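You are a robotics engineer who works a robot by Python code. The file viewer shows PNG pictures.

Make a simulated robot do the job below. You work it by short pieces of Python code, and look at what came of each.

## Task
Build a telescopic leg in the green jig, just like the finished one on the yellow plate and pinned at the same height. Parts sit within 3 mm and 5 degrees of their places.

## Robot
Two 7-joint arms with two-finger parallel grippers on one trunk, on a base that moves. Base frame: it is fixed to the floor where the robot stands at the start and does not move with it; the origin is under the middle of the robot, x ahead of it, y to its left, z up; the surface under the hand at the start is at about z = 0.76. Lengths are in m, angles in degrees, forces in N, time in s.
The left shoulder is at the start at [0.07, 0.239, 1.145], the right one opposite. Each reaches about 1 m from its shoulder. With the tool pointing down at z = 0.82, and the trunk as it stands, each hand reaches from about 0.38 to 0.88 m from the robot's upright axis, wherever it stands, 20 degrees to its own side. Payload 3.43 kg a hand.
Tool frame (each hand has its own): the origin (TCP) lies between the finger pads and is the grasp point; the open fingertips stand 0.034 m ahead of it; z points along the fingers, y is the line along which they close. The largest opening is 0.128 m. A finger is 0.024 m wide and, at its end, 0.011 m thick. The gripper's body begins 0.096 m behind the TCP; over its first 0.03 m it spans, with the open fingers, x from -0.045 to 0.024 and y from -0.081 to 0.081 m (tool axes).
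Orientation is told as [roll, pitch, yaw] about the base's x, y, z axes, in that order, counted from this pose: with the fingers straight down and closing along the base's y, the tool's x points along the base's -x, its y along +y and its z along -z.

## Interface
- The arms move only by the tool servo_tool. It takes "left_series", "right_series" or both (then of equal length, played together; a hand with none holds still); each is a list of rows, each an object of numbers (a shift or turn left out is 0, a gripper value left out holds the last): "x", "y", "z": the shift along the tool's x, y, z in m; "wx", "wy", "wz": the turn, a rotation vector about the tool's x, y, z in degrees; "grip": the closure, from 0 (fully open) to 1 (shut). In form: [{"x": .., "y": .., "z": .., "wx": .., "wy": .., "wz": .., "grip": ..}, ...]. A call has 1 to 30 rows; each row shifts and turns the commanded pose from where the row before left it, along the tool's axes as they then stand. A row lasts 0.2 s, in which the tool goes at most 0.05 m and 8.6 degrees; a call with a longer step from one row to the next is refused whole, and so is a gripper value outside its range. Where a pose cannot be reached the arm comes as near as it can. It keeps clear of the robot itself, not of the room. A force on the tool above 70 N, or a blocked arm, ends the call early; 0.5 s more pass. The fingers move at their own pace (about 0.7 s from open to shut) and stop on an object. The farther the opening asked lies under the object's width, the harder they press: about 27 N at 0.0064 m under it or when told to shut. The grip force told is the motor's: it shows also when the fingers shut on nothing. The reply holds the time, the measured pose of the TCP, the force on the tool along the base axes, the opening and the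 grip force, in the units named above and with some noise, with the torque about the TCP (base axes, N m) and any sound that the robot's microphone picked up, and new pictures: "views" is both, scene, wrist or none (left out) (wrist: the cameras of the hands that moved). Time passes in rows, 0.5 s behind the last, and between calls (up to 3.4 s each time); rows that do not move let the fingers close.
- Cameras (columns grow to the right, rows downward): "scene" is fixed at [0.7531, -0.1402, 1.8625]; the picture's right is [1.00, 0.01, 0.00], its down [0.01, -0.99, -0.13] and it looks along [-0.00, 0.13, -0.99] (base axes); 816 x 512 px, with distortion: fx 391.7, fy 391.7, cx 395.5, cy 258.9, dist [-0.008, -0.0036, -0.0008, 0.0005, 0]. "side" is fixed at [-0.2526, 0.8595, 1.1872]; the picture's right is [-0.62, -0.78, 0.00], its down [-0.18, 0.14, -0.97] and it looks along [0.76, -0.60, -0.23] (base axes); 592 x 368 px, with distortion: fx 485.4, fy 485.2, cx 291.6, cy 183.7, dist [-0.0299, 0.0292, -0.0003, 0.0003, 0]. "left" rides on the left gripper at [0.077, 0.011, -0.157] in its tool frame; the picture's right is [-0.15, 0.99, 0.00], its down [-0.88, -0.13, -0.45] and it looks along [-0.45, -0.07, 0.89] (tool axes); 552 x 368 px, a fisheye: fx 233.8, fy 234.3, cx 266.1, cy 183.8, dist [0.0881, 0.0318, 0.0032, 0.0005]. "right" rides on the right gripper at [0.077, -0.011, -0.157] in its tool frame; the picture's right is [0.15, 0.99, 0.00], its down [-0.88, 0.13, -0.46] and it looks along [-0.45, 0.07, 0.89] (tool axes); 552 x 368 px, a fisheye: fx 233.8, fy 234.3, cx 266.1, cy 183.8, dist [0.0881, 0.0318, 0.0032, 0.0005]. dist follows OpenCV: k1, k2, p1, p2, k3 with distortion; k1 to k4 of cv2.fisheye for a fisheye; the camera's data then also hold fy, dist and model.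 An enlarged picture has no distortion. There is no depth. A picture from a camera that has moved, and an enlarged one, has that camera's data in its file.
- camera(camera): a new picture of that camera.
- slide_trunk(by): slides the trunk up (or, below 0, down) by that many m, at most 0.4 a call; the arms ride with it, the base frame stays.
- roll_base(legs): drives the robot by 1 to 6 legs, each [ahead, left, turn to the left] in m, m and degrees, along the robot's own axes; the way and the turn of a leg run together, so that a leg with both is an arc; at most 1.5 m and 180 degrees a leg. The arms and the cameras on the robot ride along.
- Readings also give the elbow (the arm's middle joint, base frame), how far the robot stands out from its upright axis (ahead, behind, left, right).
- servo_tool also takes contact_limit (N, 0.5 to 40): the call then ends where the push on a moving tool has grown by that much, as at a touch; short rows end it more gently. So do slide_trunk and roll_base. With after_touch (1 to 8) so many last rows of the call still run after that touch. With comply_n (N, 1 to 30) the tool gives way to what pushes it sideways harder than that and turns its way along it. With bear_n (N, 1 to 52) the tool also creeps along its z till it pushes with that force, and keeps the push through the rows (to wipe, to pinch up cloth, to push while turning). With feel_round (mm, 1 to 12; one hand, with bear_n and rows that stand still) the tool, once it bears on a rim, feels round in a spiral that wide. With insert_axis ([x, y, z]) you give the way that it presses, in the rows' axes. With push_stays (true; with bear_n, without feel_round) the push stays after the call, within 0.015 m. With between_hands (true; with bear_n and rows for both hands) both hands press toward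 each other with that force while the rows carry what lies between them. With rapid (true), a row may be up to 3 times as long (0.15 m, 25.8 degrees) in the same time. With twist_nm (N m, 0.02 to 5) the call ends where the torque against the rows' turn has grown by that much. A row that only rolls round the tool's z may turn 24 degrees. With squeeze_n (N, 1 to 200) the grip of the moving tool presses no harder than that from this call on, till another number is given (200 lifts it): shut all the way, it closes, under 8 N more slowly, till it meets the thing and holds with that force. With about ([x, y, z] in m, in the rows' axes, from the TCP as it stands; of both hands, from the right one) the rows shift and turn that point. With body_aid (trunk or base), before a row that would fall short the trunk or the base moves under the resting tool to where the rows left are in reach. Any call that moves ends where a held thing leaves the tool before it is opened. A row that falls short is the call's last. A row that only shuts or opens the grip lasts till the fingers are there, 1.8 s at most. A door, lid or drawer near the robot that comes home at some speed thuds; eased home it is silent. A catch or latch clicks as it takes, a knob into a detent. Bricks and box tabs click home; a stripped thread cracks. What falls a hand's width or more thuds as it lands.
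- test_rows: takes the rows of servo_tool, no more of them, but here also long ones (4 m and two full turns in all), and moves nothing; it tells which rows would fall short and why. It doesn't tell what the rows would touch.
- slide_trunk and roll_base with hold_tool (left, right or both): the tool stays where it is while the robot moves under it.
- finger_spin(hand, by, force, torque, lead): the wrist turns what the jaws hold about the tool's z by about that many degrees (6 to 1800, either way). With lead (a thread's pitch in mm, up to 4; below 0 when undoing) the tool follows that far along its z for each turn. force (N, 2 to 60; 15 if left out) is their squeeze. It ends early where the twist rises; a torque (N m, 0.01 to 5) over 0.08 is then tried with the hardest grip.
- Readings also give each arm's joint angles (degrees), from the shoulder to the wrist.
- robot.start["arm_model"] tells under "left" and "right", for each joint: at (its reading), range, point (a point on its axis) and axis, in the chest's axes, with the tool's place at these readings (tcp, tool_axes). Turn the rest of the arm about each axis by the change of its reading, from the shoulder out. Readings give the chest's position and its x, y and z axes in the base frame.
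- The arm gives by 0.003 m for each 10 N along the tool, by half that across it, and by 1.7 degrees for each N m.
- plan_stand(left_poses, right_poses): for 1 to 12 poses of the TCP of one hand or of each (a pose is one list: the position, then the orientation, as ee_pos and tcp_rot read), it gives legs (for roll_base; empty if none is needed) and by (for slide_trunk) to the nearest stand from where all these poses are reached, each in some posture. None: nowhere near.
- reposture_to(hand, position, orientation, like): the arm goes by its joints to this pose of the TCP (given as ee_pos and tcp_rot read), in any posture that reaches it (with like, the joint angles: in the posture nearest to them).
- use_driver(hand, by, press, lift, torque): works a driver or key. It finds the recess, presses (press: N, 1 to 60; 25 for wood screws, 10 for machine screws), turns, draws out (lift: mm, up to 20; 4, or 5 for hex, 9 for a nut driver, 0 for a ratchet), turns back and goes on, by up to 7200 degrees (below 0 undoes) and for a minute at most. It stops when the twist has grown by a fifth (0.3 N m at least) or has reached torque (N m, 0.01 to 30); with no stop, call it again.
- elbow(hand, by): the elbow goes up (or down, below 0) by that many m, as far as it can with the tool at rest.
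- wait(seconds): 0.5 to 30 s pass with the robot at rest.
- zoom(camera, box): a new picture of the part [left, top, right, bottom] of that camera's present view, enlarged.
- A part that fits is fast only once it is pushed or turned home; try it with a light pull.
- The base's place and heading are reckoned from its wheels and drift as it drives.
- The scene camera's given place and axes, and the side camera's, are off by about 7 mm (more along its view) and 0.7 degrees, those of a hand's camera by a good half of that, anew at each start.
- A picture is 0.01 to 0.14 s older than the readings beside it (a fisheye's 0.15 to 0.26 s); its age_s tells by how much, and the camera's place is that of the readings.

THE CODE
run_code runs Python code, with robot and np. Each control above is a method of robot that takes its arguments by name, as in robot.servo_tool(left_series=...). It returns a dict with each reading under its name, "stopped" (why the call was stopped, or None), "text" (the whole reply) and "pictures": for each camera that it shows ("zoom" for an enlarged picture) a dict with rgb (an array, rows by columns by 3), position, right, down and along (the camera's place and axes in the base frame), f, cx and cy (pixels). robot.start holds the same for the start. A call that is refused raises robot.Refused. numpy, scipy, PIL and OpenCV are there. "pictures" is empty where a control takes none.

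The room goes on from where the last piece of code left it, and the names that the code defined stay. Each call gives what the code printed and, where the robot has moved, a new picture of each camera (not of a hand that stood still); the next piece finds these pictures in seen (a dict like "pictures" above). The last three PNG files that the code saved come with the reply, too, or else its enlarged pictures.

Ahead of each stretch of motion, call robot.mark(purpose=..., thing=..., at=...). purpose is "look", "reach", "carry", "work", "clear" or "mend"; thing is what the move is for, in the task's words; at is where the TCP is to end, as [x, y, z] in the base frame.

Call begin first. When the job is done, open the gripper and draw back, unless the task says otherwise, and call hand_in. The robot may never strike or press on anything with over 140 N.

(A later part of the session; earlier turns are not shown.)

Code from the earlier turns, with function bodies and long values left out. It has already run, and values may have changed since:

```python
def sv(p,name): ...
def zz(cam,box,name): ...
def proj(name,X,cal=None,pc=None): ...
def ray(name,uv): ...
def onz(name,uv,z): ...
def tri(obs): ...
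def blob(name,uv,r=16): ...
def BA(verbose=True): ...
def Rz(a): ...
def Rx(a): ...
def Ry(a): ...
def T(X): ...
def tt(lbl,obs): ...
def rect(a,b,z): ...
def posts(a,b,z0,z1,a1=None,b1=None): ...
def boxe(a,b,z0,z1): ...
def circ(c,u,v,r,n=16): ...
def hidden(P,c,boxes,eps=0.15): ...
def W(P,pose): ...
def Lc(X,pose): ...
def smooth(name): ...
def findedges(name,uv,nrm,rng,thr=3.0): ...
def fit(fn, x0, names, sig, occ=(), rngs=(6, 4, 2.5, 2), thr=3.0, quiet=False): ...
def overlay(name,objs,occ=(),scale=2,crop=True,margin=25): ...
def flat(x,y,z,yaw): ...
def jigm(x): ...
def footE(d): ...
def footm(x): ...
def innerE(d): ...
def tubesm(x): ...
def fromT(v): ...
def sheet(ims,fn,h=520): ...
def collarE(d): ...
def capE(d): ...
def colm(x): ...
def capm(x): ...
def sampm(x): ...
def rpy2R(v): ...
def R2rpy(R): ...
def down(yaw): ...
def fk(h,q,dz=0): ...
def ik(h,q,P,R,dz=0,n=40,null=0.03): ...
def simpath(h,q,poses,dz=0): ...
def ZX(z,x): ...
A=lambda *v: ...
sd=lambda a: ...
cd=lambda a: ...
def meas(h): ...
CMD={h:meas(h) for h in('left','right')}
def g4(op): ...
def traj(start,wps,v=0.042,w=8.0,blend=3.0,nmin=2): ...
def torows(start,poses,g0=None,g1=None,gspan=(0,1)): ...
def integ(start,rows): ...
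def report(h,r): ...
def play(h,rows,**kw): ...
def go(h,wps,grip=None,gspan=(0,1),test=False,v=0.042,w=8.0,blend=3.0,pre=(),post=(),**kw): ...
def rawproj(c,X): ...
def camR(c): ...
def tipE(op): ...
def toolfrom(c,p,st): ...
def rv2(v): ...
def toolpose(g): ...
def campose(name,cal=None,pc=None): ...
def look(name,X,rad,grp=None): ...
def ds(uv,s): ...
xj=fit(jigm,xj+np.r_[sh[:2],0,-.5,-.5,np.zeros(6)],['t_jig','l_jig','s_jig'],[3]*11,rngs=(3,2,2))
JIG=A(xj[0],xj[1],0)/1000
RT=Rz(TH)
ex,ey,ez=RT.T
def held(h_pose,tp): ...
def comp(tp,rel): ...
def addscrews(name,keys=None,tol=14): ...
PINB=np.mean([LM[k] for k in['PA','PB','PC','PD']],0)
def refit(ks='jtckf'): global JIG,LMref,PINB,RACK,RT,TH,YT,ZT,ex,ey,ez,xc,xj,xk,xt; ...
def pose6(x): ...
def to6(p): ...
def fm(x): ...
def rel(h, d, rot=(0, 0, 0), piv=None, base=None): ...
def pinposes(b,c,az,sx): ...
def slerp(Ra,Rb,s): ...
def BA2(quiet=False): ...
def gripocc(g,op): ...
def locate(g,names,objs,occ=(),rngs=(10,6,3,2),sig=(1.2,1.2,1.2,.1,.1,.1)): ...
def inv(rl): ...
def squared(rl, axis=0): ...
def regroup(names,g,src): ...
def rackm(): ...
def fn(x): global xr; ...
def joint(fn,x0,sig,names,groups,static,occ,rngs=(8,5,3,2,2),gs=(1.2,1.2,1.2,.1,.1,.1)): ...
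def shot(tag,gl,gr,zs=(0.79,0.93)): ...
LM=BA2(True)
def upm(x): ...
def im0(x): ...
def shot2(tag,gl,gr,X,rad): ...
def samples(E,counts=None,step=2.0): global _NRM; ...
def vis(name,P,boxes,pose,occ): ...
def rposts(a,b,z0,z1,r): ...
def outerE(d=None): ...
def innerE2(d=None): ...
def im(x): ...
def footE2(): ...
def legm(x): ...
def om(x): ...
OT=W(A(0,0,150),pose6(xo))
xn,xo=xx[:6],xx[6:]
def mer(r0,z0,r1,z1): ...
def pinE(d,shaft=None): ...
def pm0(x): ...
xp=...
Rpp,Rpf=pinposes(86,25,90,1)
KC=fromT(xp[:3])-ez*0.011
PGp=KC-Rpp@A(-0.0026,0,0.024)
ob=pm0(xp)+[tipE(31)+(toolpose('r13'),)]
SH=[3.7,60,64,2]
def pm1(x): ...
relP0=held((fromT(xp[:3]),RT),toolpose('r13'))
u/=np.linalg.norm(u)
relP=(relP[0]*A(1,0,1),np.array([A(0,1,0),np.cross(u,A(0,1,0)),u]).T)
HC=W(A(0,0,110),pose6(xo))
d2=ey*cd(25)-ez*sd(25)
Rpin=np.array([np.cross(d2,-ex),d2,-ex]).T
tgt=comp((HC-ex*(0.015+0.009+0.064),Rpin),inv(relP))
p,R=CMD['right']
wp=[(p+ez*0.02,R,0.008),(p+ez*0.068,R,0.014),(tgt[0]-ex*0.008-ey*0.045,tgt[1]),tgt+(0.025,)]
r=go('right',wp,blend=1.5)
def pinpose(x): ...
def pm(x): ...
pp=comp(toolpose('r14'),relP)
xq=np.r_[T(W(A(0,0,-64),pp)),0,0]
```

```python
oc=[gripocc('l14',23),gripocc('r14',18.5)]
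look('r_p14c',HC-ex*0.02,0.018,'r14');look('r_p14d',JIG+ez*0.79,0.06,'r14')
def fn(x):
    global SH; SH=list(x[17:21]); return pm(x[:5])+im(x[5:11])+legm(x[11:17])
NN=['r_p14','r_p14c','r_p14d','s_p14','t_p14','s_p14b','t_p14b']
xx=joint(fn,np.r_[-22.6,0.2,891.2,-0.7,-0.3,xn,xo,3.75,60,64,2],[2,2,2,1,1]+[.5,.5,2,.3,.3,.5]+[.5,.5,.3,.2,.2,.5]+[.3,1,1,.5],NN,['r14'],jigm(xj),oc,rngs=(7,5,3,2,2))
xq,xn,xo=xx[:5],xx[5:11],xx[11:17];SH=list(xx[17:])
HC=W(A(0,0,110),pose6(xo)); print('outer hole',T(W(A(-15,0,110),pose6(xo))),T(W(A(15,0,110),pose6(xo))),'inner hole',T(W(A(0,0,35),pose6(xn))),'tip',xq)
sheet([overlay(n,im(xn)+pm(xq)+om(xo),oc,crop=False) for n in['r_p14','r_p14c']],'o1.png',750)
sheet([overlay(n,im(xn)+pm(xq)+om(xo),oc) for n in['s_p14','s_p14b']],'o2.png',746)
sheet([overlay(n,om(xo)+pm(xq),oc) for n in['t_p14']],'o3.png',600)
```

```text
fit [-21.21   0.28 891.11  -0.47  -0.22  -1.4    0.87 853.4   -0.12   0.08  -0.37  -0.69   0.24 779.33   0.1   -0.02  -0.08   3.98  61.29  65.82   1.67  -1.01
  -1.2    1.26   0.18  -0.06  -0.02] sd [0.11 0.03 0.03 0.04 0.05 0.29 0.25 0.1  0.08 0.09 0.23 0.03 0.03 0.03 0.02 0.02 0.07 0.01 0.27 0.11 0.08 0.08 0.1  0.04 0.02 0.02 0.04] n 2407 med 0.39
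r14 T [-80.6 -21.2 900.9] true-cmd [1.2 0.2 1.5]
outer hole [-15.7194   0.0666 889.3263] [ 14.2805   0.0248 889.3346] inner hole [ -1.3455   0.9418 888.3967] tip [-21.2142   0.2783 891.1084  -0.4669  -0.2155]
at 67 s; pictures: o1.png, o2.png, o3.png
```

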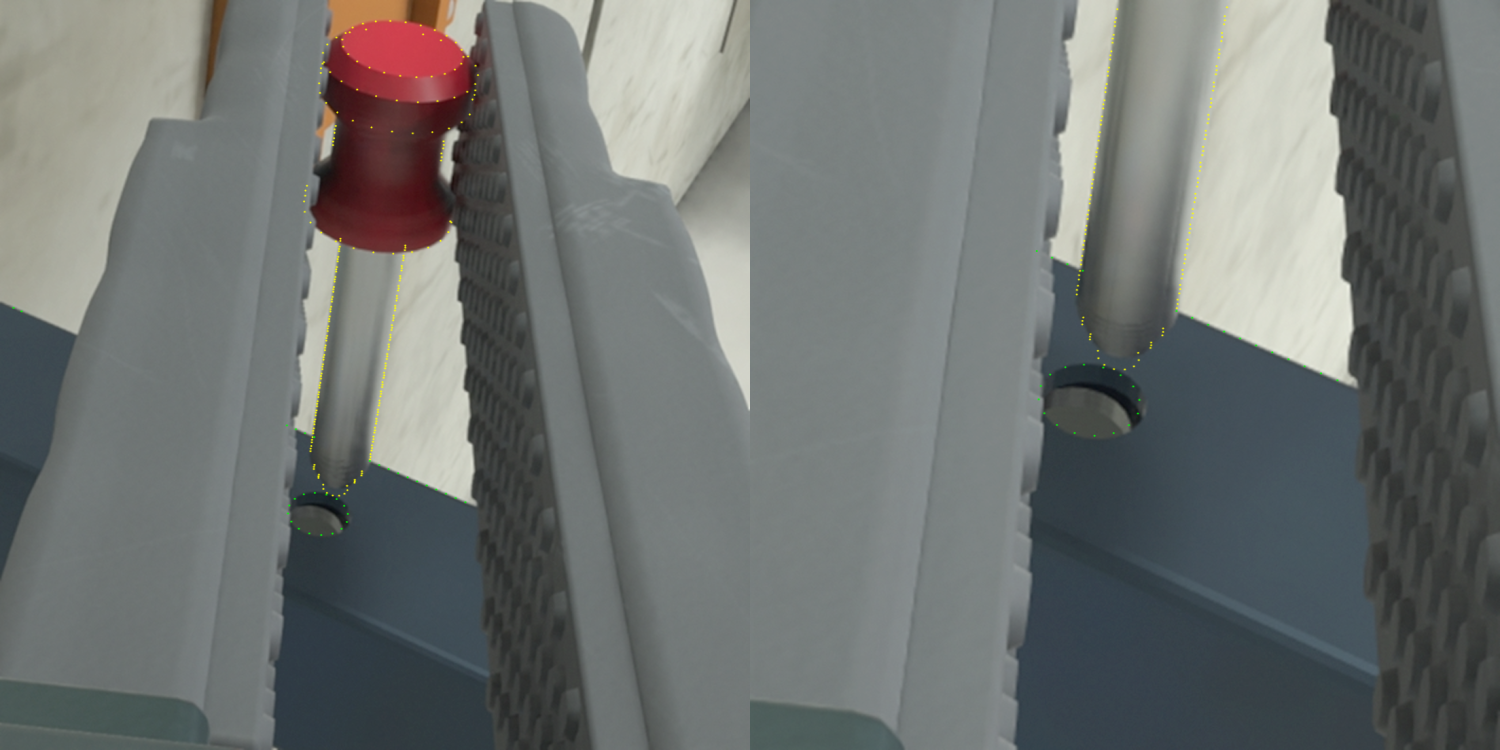

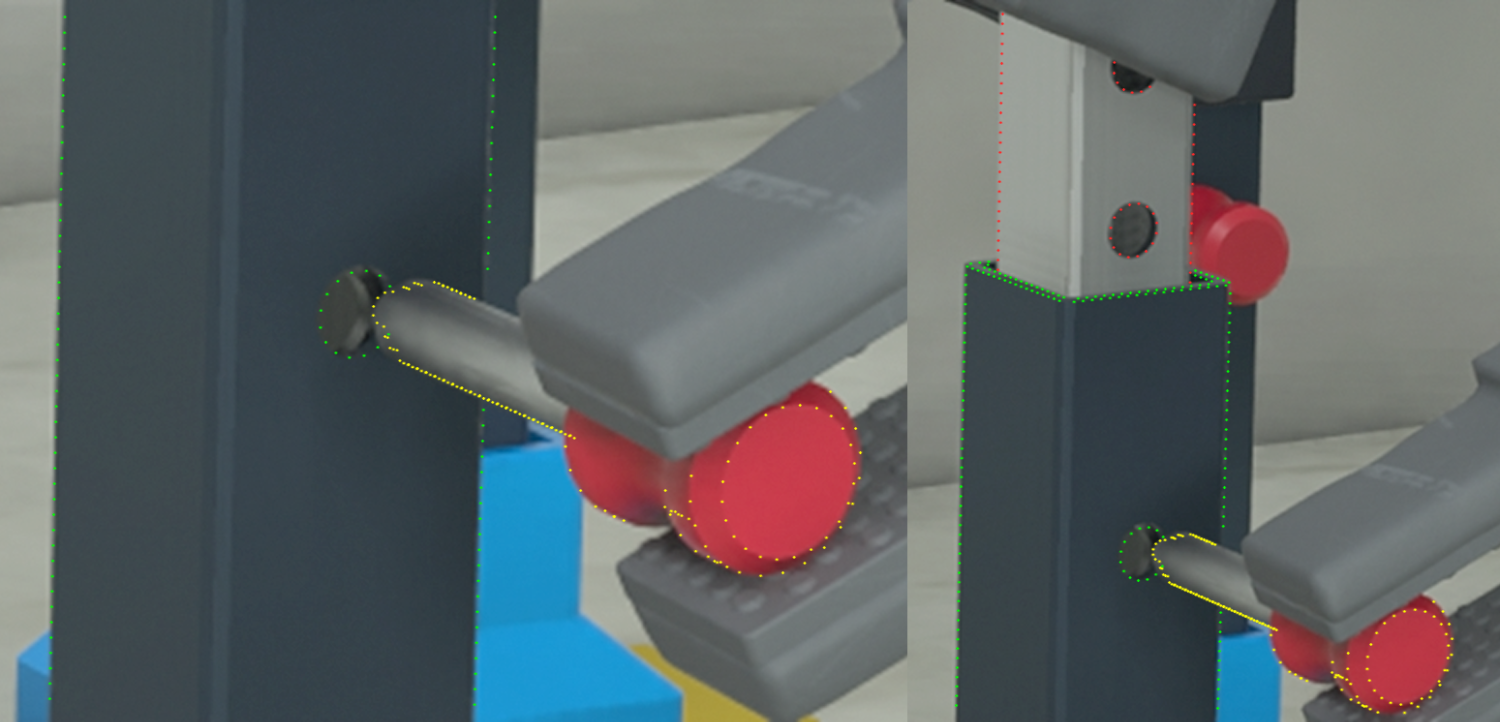

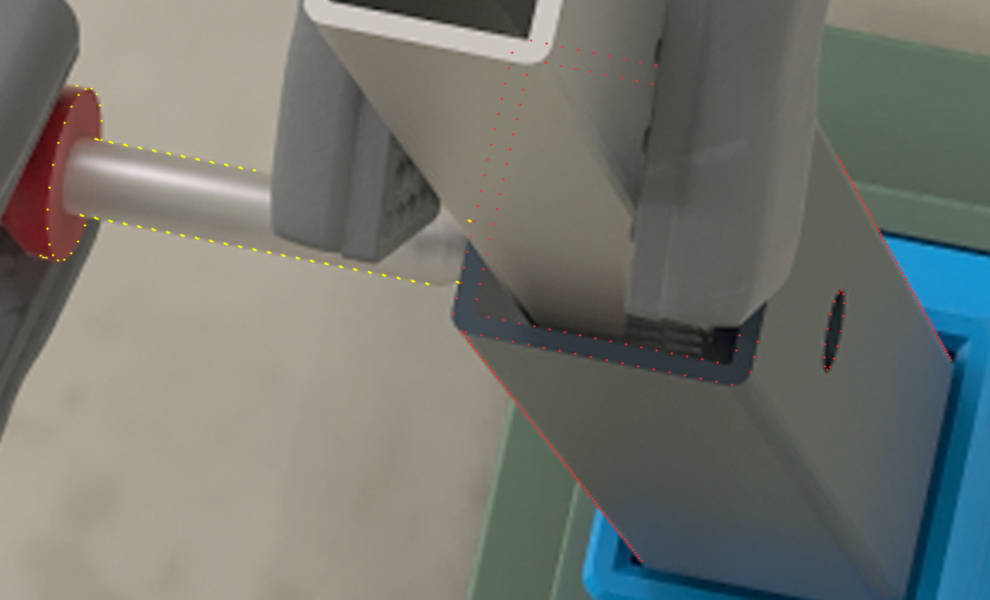

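```python
SH=[4,60,64,2]
CMD['right']=toolpose('r14'); piv=fromT([-23,xq[1],xq[2]])
tr=rel('right',(5.5,-0.2,-1.8),(0,0.47,0.15),piv); tl=rel('left',(0,0,1.0))
def lin(h,t,n): return torows(CMD[h],[(CMD[h][0]+(t[0]-CMD[h][0])*s,slerp(CMD[h][1],t[1],s)) for s in np.arange(1,n+1)/n])
def both(tl,tr,n,**kw):
    rl,rr=lin('left',tl,n),lin('right',tr,n)
    r=robot.servo_tool(left_series=rl,right_series=rr,**kw); CMD['left']=tl;CMD['right']=tr; report('left',r);report('right',r); return r
r=both(tl,tr,3)
def pinshot(k,x0):
    global xq,xn,xo
    gl,gr='l%d'%k,'r%d'%k; t='p%d'%k
    N=shot2(t,gl,gr,[HC-ex*0.06,HC+ex*0.01],0.025); look('s_%sb'%t,[HC,OT+ez*0.01],0.03);look('t_%sb'%t,[JIG+ez*0.8,OT+ez*0.1],0.04);look('r_%sd'%t,JIG+ez*0.79,0.06,gr);look('s_%sd'%t,JIG+ez*0.81,0.06)
    oc=[gripocc(gl,23),gripocc(gr,18.5)]
    xx=joint(lambda x:pm(x[:5])+im(x[5:11])+legm(x[11:17]),np.r_[x0,xn,xo],[2,2,2,1,1]+[.3,.3,2,.3,.3,.5]+[.5,.5,.5,.5,.5,.5],N[1:]+['s_%sb'%t,'t_%sb'%t,'r_%sd'%t,'s_%sd'%t],[gr],jigm(xj),oc,rngs=(9,6,4,3,2))
    xq,xn,xo=xx[:5],xx[5:11],xx[11:17]
    print('outer hole',T(W(A(-15,0,110),pose6(xo))),T(W(A(15,0,110),pose6(xo))),'inner hole',T(W(A(0,0,35),pose6(xn))),'tip',xq,'knob gap',T(W(A(-15,0,110),pose6(xo)))[0]-(xq[0]-42))
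    ob=im(xn)+pm(xq)+legm(xo)
    sheet([overlay(n,ob,oc) for n in['r_'+t,'t_'+t]],'o1.png',700)
    sheet([overlay(n,ob,oc) for n in['s_'+t,'s_%sb'%t]],'o2.png',700)
xn=A(-0.7,0.1,854.3,-0.2,-0.1,-0.3)
pinshot(15,[-17.5,0.1,889.4,0,0])
```

```text
left t 68.5 stop: None pos [0.6112 0.0873 0.9832] T [  0.2  16.8 983.2] rot [0.3, 65.5, 80.0] | meas-cmd(T) [ 0.2  0.8 -3.2] [-0.42  0.16 -0.22]
   F(T) [-1.1  0.1 -2.1] M(T) [ 0.02 -0.06 -0.03] open 0.0219 gf 26.6 q [78.0, 45.1, -80.5, 92.4, 141.2, -58.1, 108.2] elbow [0.3877, 0.519, 1.0822] chest [0.0045, 0.0004, 1.1453]
    {"left joints allow a turn about the tool's z of": [300.0, -80.0], "right joints allow a turn about the tool's z of": [280.0, -140.0]}
right t 68.5 stop: None pos [0.5292 0.0634 0.9   ] T [-76.2 -21.4 900. ] rot [64.9, -1.5, -13.6] | meas-cmd(T) [-1.2  0.2  0.4] [-0.22 -0.32  0.51]
   F(T) [ 0.9 -0.7 -0.9] M(T) [0.03 0.01 0.03] open 0.0167 gf 27.0 q [46.9, 32.3, -59.6, 121.5, -117.7, 45.4, -94.0] elbow [0.3588, -0.445, 0.8987] chest [0.0045, 0.0004, 1.1453]
    {"left joints allow a turn about the tool's z of": [300.0, -80.0], "right joints allow a turn about the tool's z of": [280.0, -140.0]}
fit [-18.9    0.17 889.02  -0.41   0.26  -1.04   0.46 853.88  -0.11   0.13  -0.28  -0.63   0.26 779.2    0.14   0.04  -0.05   0.13   0.32  -1.08   0.31   0.01
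   0.08] sd [0.03 0.03 0.03 0.04 0.05 0.21 0.18 0.1  0.06 0.07 0.23 0.03 0.03 0.02 0.02 0.02 0.06 0.09 0.1  0.05 0.03 0.03 0.04] n 2964 med 0.42
r15 T [-76.1 -21.4 898.7] true-cmd [-1.1  0.1 -0.9]
outer hole [-15.556    0.0086 889.2079] [ 14.444   -0.0197 889.1867] inner hole [ -0.9643   0.5324 888.8776] tip [-18.9019   0.1728 889.0212  -0.4065   0.2619] knob gap 45.345872902795136
at 69 s; pictures: scene, right, side, o1.png, o2.png
```

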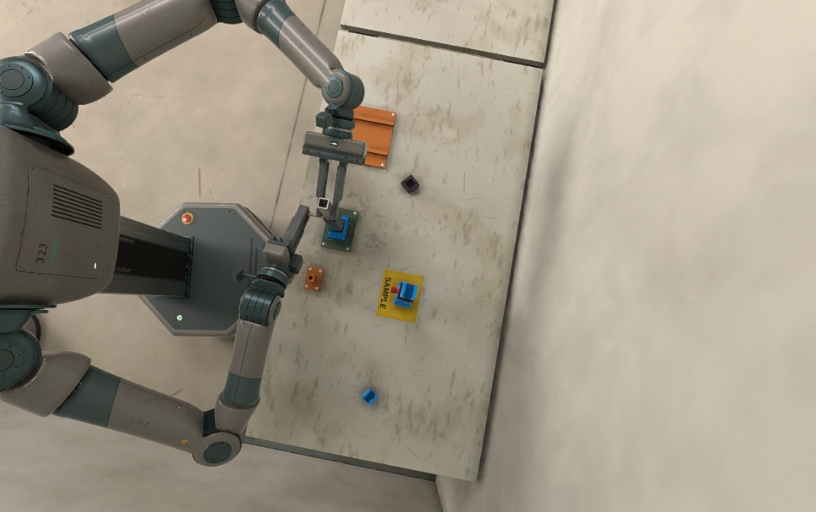

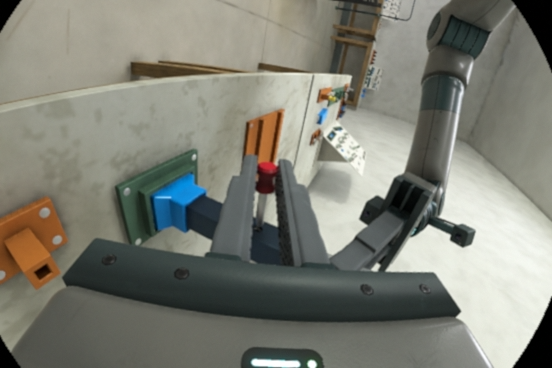

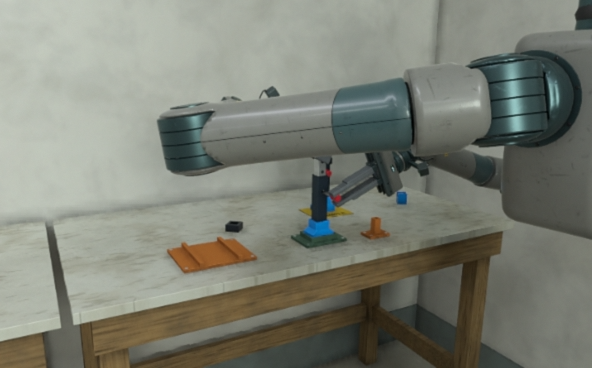

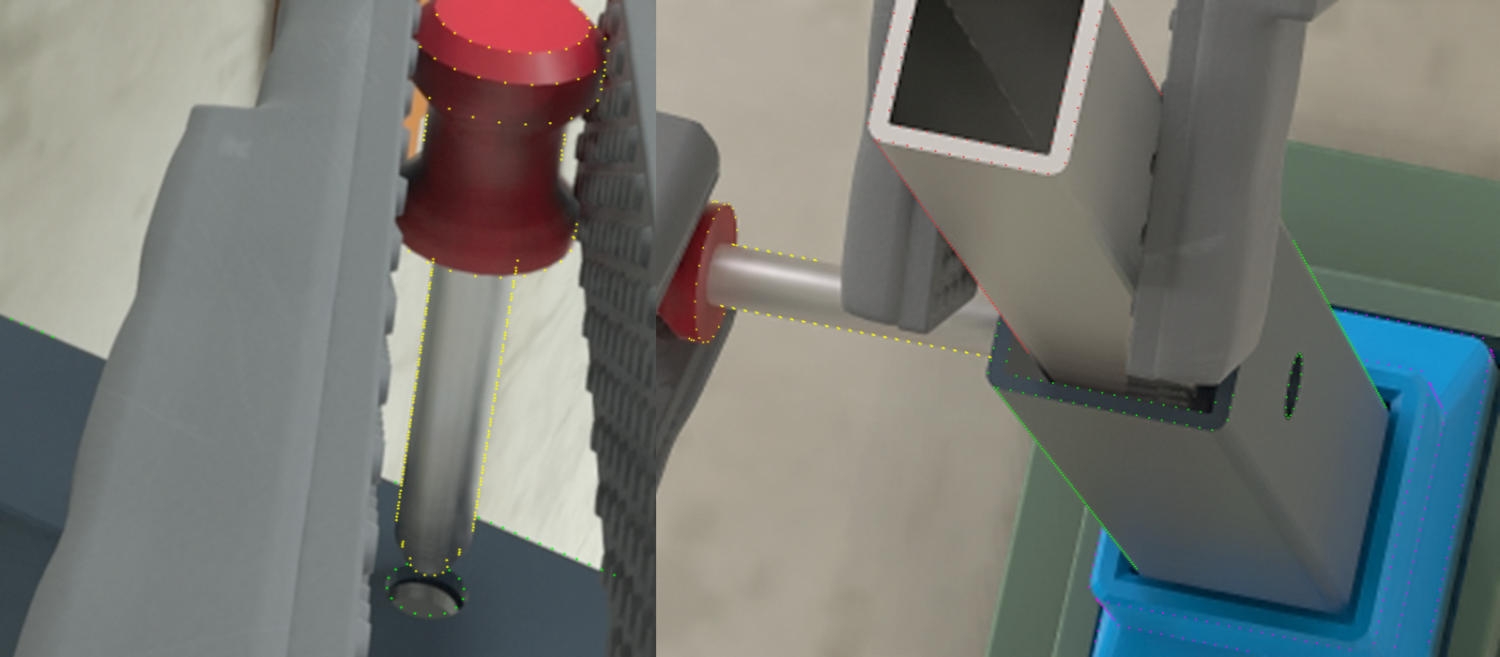

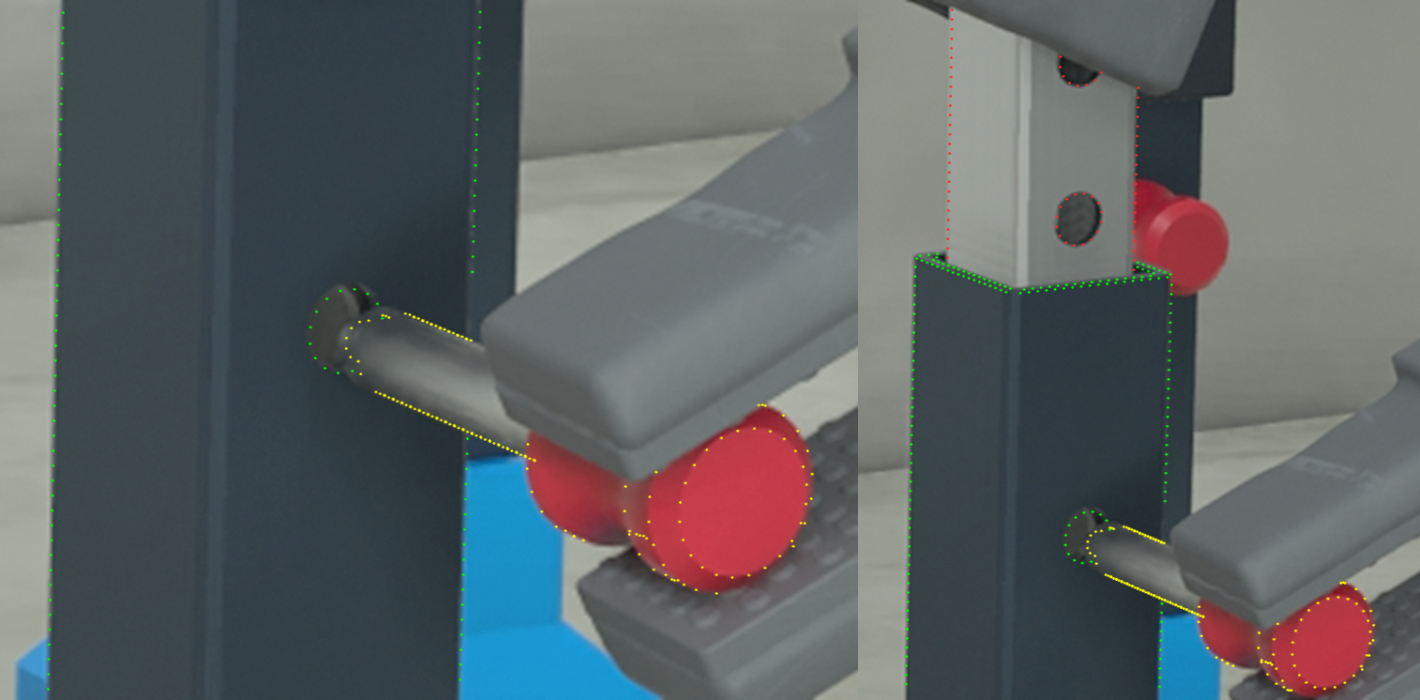

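```python
robot.mark(purpose='work',thing='pin',at=list(rel('right',(45.5,0,0.4))[0]))
r=go('right',[rel('right',(14,0,0.2))+(0.003,),rel('right',(45.5,0,0.5))],v=0.004,blend=0.5,contact_limit=6)
print('left F',np.array(r['left_contact_force'])@RT)
d=T(meas('right')[0])[0]+76.2
pinshot(16,[-18.9+d,0.1,889.2,0,0])
```

```text
right t 71.7 stop: None pos [0.5744 0.0571 0.8999] T [-30.6 -19.5 899.9] rot [64.7, -0.9, -13.6] | meas-cmd(T) [-1.1  2.1 -0.2] [-0.38  0.3   0.51]
   F(T) [-1.7 -0.6 -0.1] M(T) [0.02 0.03 0.01] open 0.0167 gf 26.8 q [50.7, 32.3, -60.4, 113.9, -108.7, 43.1, -101.5] elbow [0.3716, -0.444, 0.9179] chest [0.0047, 0.0003, 1.1449]
    {"right joints allow a turn about the tool's z of": [300.0, -140.0]}
left F [ 1.0554 -0.215  -1.2   ]
fit [ 25.27   0.38 888.73   1.05  -0.62  -1.26   0.75 854.08   0.01   0.23  -0.25  -0.34   0.22 779.34   0.1   -0.01   0.33  -2.59  -0.83   1.08   0.06  -0.01
   0.03] sd [0.07 0.06 0.18 0.18 0.07 0.19 0.16 0.09 0.06 0.06 0.23 0.03 0.03 0.03 0.02 0.02 0.06 0.1  0.08 0.07 0.03 0.03 0.04] n 2526 med 0.48
r16 T [-32.7 -21.8 900.5] true-cmd [-3.2 -0.3  0.5]
outer hole [-15.3509  -0.0464 889.3367] [ 14.6486   0.1252 889.3413] inner hole [ -1.1122   0.746  889.0808] tip [ 25.2741   0.3798 888.733    1.0507  -0.6225] knob gap 1.3749725454275943
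at 72 s; pictures: scene, right, side, o1.png, o2.png
```

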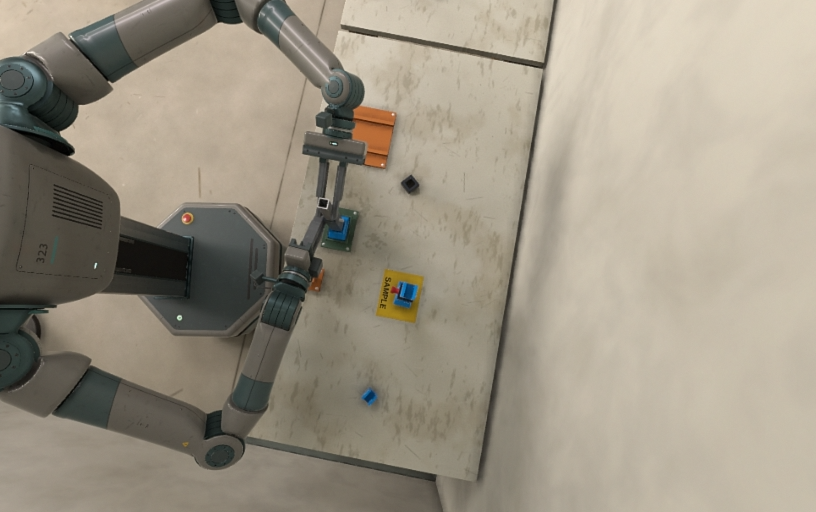

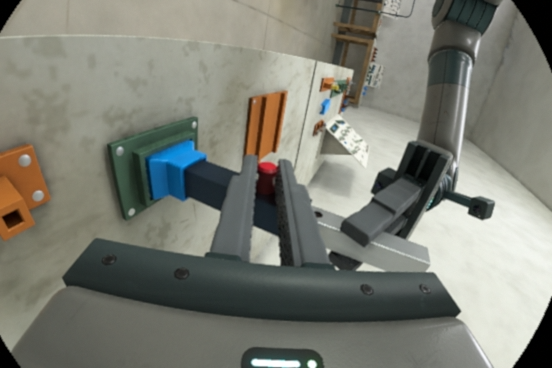

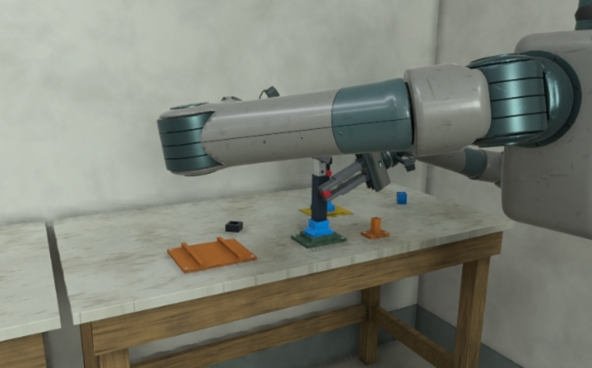

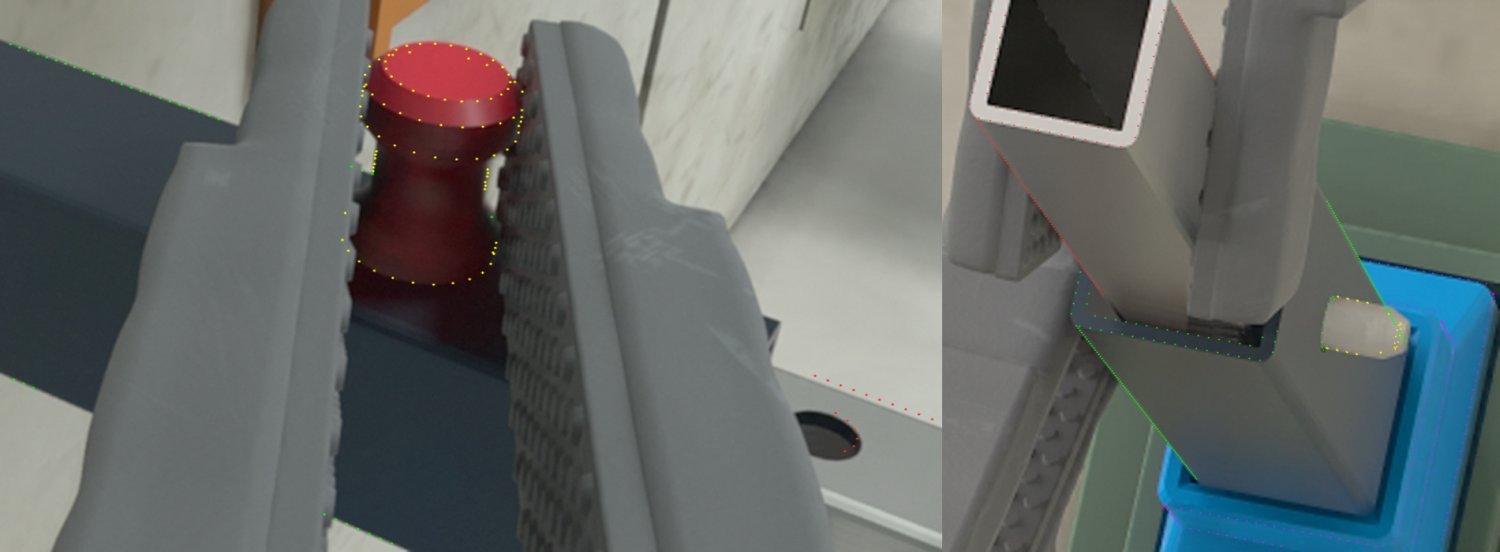

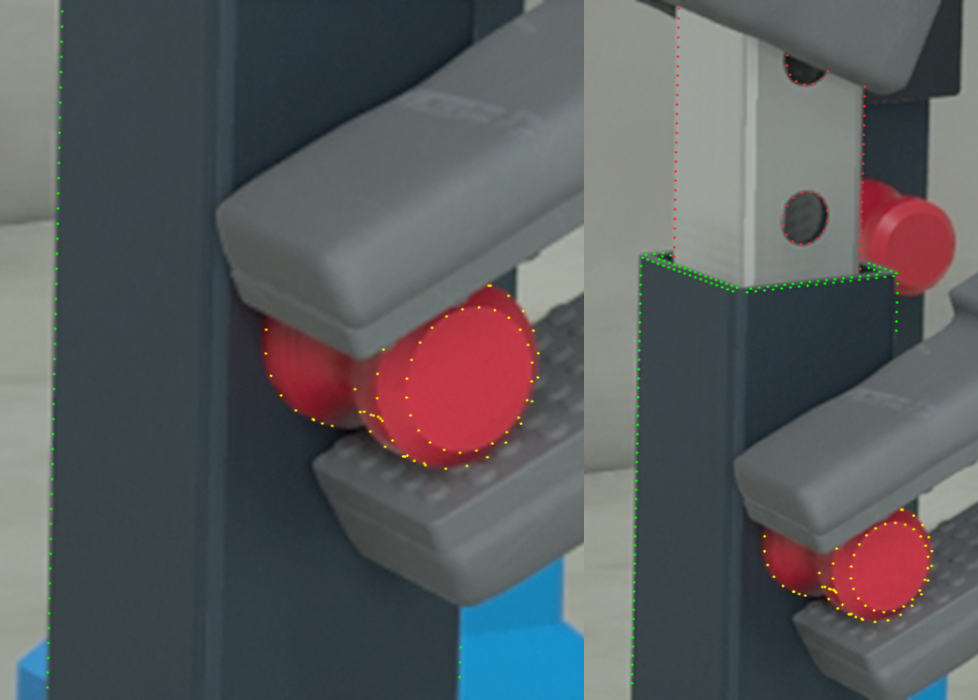

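```python
axd=[float(v) for v in CMD['right'][1].T@ex]; CMDR0=CMD['right']
r=play('right',[{'x':0.0}]*5,bear_n=12,insert_axis=axd)
print('left F',np.array(r['left_contact_force'])@RT)
pinshot(17,xq+A(2,0,0,-1,0.5))
```

```text
right t 72.9 stop: None pos [0.5787 0.0558 0.9017] T [-26.2 -20.  901.7] rot [64.7, -0.6, -13.3] | meas-cmd(T) [3.3 1.6 1.6] [-0.36  0.59  0.81]
   F(T) [-10.3  -1.9   0. ] M(T) [-0.05  0.16  0.  ] open 0.0166 gf 26.7 q [51.1, 32.1, -60.4, 112.9, -106.9, 43.0, -102.8] elbow [0.3759, -0.4447, 0.9232] chest [0.0038, -0.0002, 1.1458]
    {'left_mean force': [4.63, -0.48, -0.92], 'right_mean force': [-7.41, -0.39, 0.5], "right joints allow a turn about the tool's z of": [300.0, -140.0]}
left F [ 5.7064 -0.0822  0.    ]
fit [ 26.96   1.04 888.61   0.37  -1.07  -0.01   2.49 855.11   0.37   0.14  -0.12   0.17   0.29 779.71  -0.12   1.25   0.36  -1.21  -0.61  -0.22   0.24  -0.18
   0.01] sd [0.1  0.09 0.39 0.38 0.11 0.2  0.17 0.09 0.06 0.07 0.23 0.02 0.03 0.03 0.02 0.02 0.06 0.1  0.08 0.08 0.03 0.04 0.05] n 2451 med 0.49
r17 T [-27.7 -21.5 900.9] true-cmd [-1.5 -1.4 -0.8]
outer hole [-12.4182   0.4246 890.0121] [ 17.5741   0.6136 889.3554] inner hole [  0.0777   2.2604 890.106 ] tip [ 26.9561   1.0397 888.6133   0.3671  -1.0718] knob gap 2.6256957017374294
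at 73 s; pictures: scene, right, side, o1.png, o2.png
```

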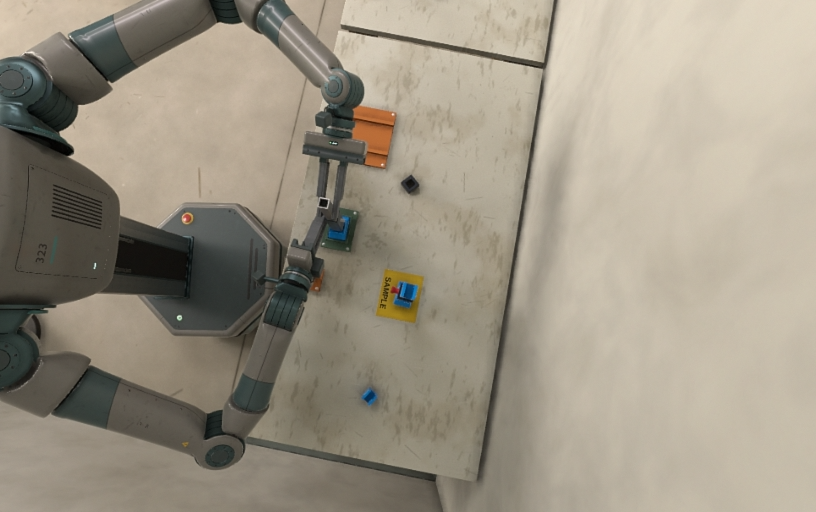

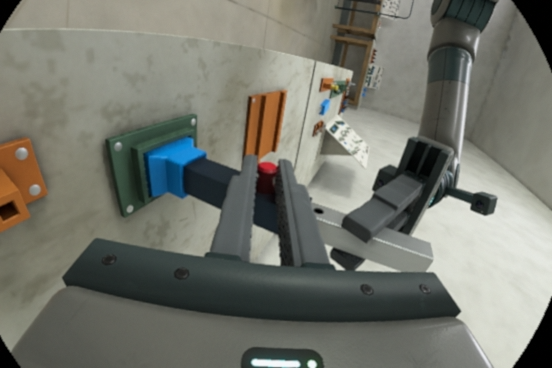

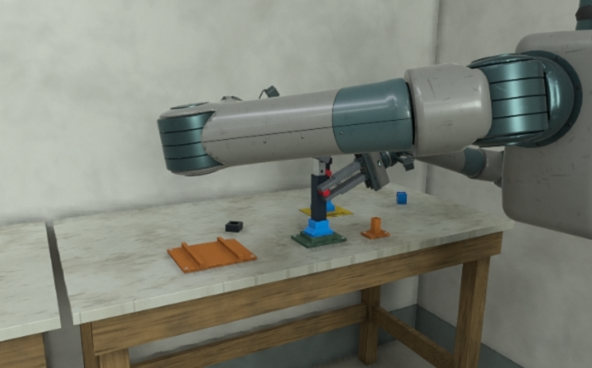

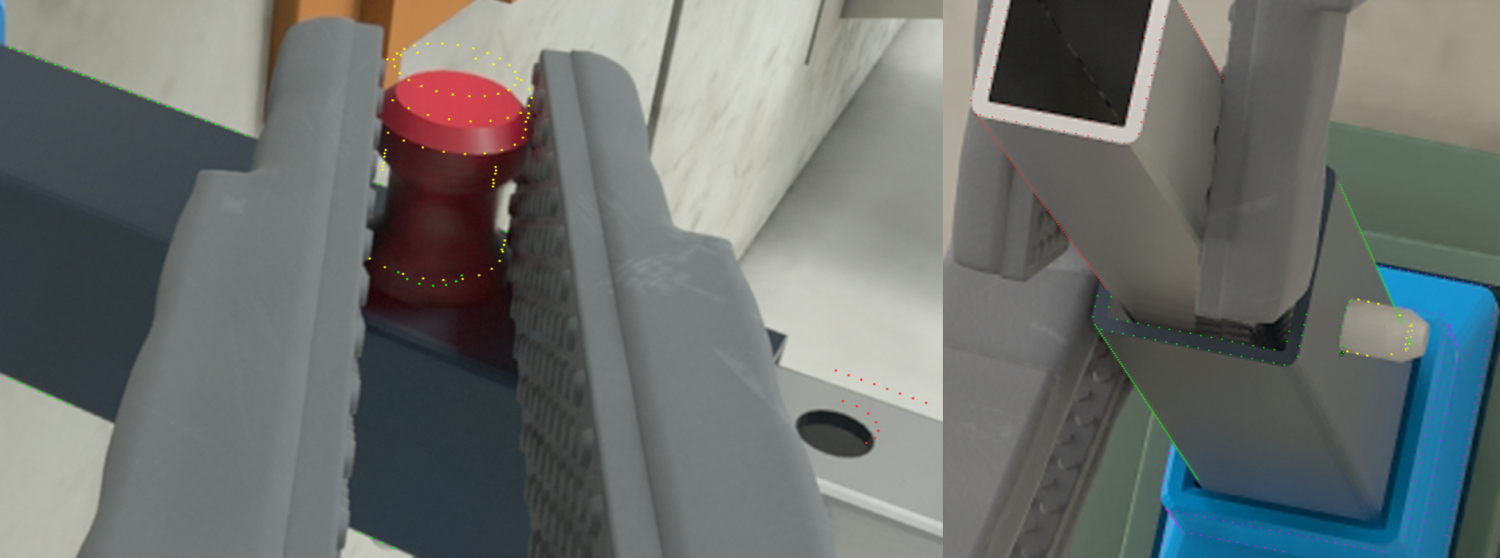

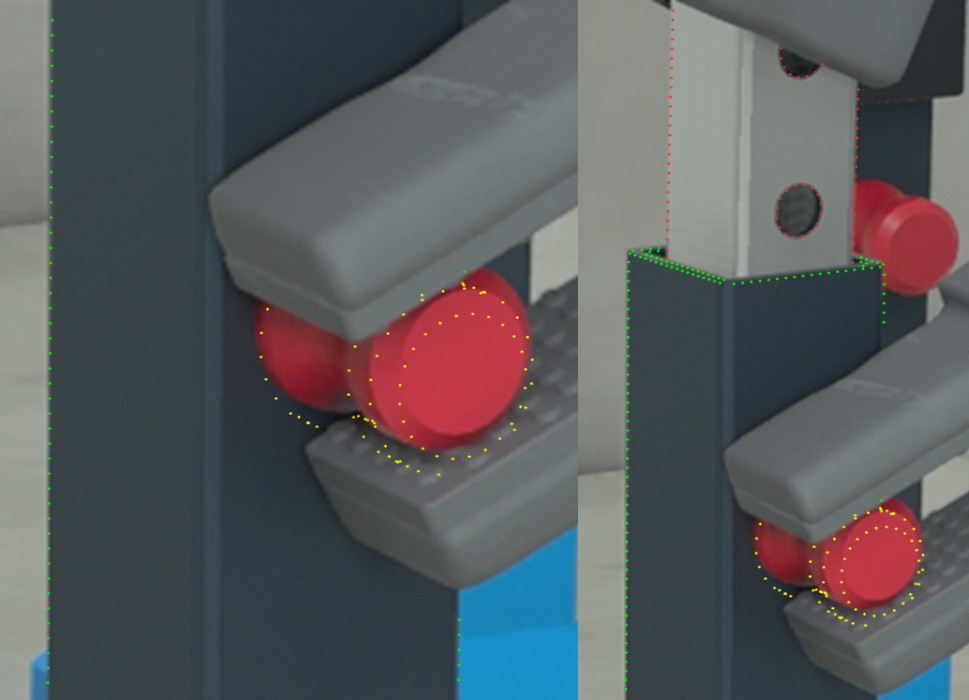

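```python
def pinin(xleg,gap,dy=0,dz=0):
    p=pose6(xleg); return [pinE(xp[5:],SH)+((W(A(-15-gap-22.08,dy,110+dz),p),p[1]@Ry(-np.pi/2)),)]
def pinfit(k,g0):
    global xo
    gl,gr='l%d'%k,'r%d'%k; t='p%d'%k; oc=[gripocc(gl,23),gripocc(gr,18.5),im(xn)[0][1:]]
    xx=joint(lambda x:pinin(x[3:],*x[:3])+legm(x[3:]),np.r_[g0,0,0,xo],[2,.2,.2]+[.5,.5,.5,1,1,.5],['r_'+t,'s_'+t,'t_'+t,'s_%sb'%t,'t_%sb'%t,'r_%sd'%t,'s_%sd'%t],[gr],jigm(xj),oc,rngs=(9,6,4,3,2))
    ob=pinin(xx[3:],*xx[:3])+legm(xx[3:]); xo=xx[3:]
    sheet([overlay(n,ob,oc) for n in['r_'+t,'t_'+t,'s_'+t]],'o1.png',700)
pinfit(17,0.5)
SP=T(np.mean([LM['SH1'],LM['SH2']],0))+A(11,0,0)
xsm=fit(lambda x:pinin(x[3:],*x[:3])+legm(x[3:]),[0.5,0,0,SP[0],SP[1],774,0,0,0],[2,.2,.2,1,1,1,.2,.2,1],['s_sample_mid','s_sample_bot','t_sample','r_samp6'],occ=[([(19,19,909,928),(15,15,1015,1051),(11,11,900,1030)],(fromT([SP[0],SP[1],0]),RT))],rngs=(6,4,3,2))
sheet([overlay(n,pinin(xsm[3:],*xsm[:3])+legm(xsm[3:])) for n in['s_sample_mid','t_sample','r_samp6']],'o2.png',700)
look('l_gap',HC-ex*0.02,0.02,'l17');look('r_gap',HC-ex*0.015,0.018,'r17')
sheet([overlay(n,pinin(xo,0.3),crop=False) for n in['l_gap','r_gap']],'o3.png',750)
```

```text
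fit [ -0.17   0.37   0.09   0.17   0.28 779.7   -0.12   1.26   0.43  -1.17  -0.77  -0.21   0.28  -0.16   0.12] sd [0.05 0.03 0.04 0.02 0.03 0.03 0.02 0.02 0.04 0.09 0.09 0.07 0.03 0.03 0.05] n 2219 med 0.47
r17 T [-27.6 -21.6 900.9] true-cmd [-1.4 -1.6 -0.8]
Traceback (most recent call last):
  File "code54", line 12, in <module>
    xsm=fit(lambda x:pinin(x[3:],*x[:3])+legm(x[3:]),[0.5,0,0,SP[0],SP[1],774,0,0,0],[2,.2,.2,1,1,1,.2,.2,1],['s_sample_mid','s_sample_bot','t_sample','r_samp6'],occ=[([(19,19,909,928),(15,15,1015,1051),(11,11,900,1030)],(fromT([SP[0],SP[1],0]),RT))],rngs=(6,4,3,2))
  File "code10", line 54, in fit
    x0=np.array(x0,float);x=x0.copy(); sig=np.array(sig,float)
                                           ~~~~~~~~^^^^^^^^^^^
ValueError: could not convert string to float: 's_sample_mid'
at 73 s; pictures: o1.png
```

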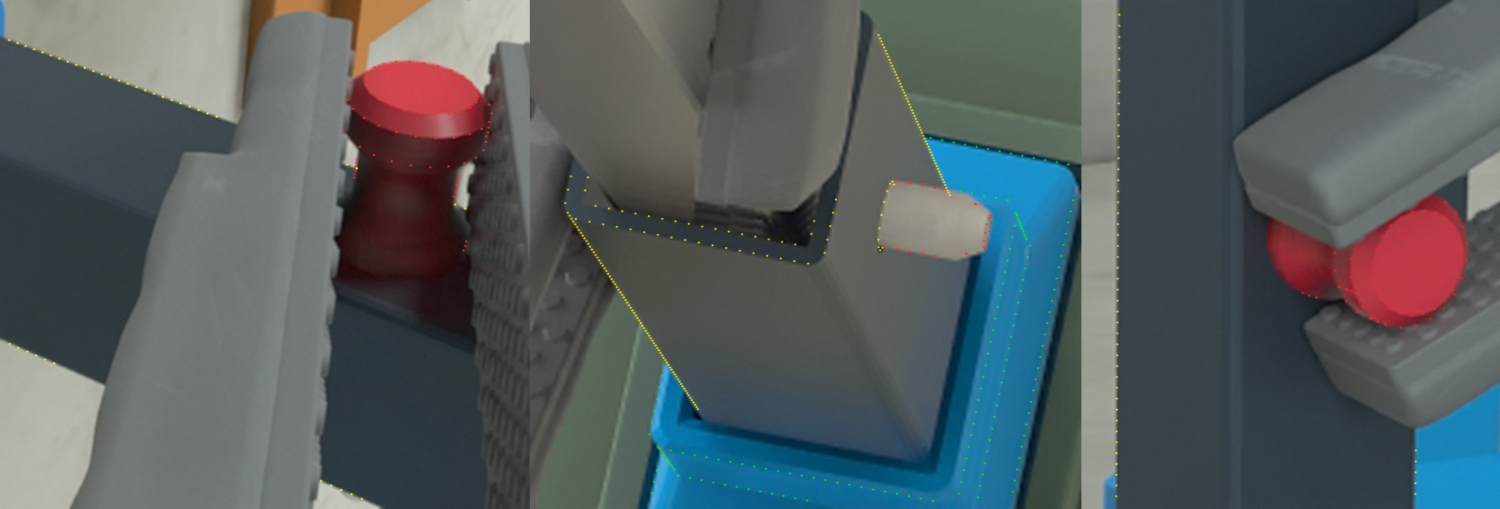

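```python
xsm=fit(lambda x:pinin(x[3:],*x[:3])+legm(x[3:]),[0.5,0,0,SP[0],SP[1],774,0,0,0],['s_sample_mid','s_sample_bot','t_sample','r_samp6'],[2,.2,.2,1,1,1,.2,.2,1],occ=[([(19,19,909,928),(15,15,1015,1051),(11,11,900,1030)],(fromT([SP[0],SP[1],0]),RT))],rngs=(6,4,3,2))
CMD['right']=(toolpose('r17')[0],CMDR0[1])
robot.mark(purpose='work',thing='pin',at=list(rel('right',(-5,0,0))[0]))
r=go('right',[rel('right',(-11,0,0))],v=0.002,blend=0.3,contact_limit=13.5,post=[{'x':0.0}]*2)
print('left F',np.array(r['left_contact_force'])@RT)
def pinlook(k):
    gl,gr='l%d'%k,'r%d'%k; t='p%d'%k
    shot2(t,gl,gr,[HC-ex*0.05,HC+ex*0.02],0.025); look('s_%sb'%t,[HC,OT+ez*0.01],0.03);look('t_%sb'%t,[JIG+ez*0.8,OT+ez*0.1],0.04);look('r_%sd'%t,JIG+ez*0.79,0.06,gr);look('s_%sd'%t,JIG+ez*0.81,0.06)
pinlook(18); xo=A(0,0.25,779.35,0.1,0,0.3); pinfit(18,1)
```

```text
fit [   0.11   -0.26    0.15  211.11 -144.77  773.97   -0.23    0.08   -4.07] sd [0.12 0.1  0.07 0.05 0.06 0.05 0.05 0.07 0.11] n 1035 med 0.35
right t 74.7 stop: None pos [0.5721 0.0579 0.9001] T [-33.  -19.1 900.1] rot [64.7, -1.0, -13.8] | meas-cmd(T) [ 5.6  2.5 -0.8] [-0.39  0.2   0.31]
   F(T) [ 0.8 -1.5 -0.4] M(T) [-0.04 -0.01 -0.09] open 0.0166 gf 26.7 q [50.3, 32.2, -60.3, 114.5, -110.0, 43.2, -100.4] elbow [0.3699, -0.4419, 0.9185] chest [0.0048, 0.0, 1.1435]
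    {'left_mean force': [-0.1, 0.72, -0.71], 'right_mean force': [0.5, -1.67, -0.28], "right joints allow a turn about the tool's z of": [300.0, -140.0]}
left F [-0.2416 -0.3488 -1.6   ]
fit [  1.86   0.27   0.26  -0.33   0.33 779.38  -0.02  -0.25  -0.15  -0.21  -1.39   0.2    0.36  -0.07  -0.01] sd [0.04 0.04 0.04 0.02 0.03 0.03 0.02 0.02 0.05 0.09 0.08 0.07 0.03 0.03 0.05] n 2367 med 0.5
r18 T [-33.2 -21.  899.8] true-cmd [ 5.4  0.5 -1.1]
at 75 s; pictures: scene, right, side, o1.png
```

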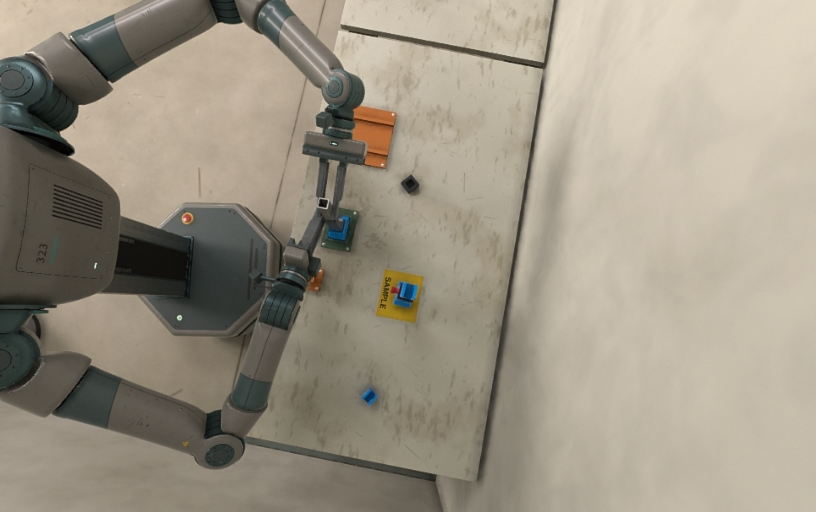

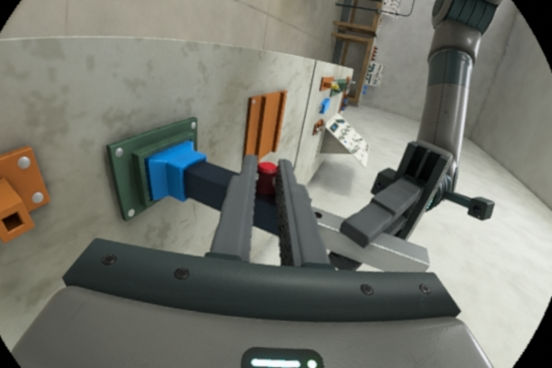

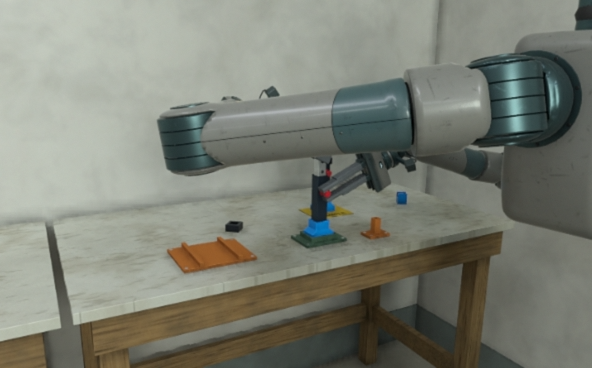

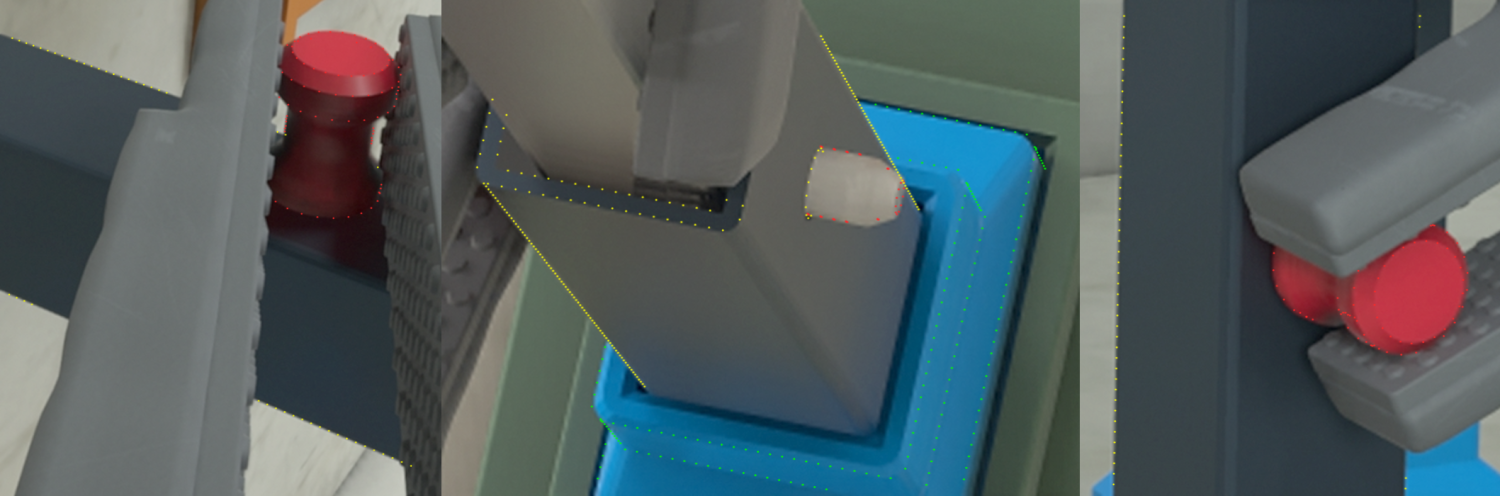

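```python
robot.mark(purpose='work',thing='pin',at=list(toolpose('r17')[0]))
CMD['right']=(toolpose('r18')[0],CMDR0[1])
rows=lin('right',rel('right',(3,0,0)),2)+[{'x':0.0}]*7
r=play('right',rows,bear_n=24,insert_axis=axd)
print('left F',np.array(r['left_contact_force'])@RT)
pinlook(19); xo=A(0.2,0.28,779.9,-0.1,2.0,0.4); pinfit(19,0)
```

```text
right t 76.9 stop: None pos [0.5791 0.0561 0.9011] T [-25.8 -19.7 901.1] rot [65.0, -0.2, -12.6] | meas-cmd(T) [4.4 1.4 1.3] [-0.05  0.97  1.51]
   F(T) [-24.6  -4.9   4.2] M(T) [0.05 0.25 0.45] open 0.0166 gf 27.6 q [51.4, 31.9, -60.5, 111.7, -104.5, 42.9, -105.1] elbow [0.378, -0.4434, 0.9195] chest [0.0026, 0.0001, 1.144]
    {'left_mean force': [11.95, -0.49, -2.78], 'right_mean force': [-22.54, -0.89, 3.78], "right joints allow a turn about the tool's z of": [300.0, -70.0]}
left F [12.2094  1.6063 -2.9   ]
fit [ -0.37   0.36  -0.26   0.33   0.42 779.95  -0.38   1.6   -0.05   1.03  -0.29   0.08   0.19   0.03  -0.02] sd [0.04 0.03 0.04 0.03 0.03 0.03 0.02 0.02 0.05 0.09 0.08 0.07 0.03 0.03 0.04] n 2193 med 0.5
r19 T [-25.7 -20.  900.6] true-cmd [ 0.2 -0.4 -0.5]
at 77 s; pictures: scene, right, side, o1.png
```

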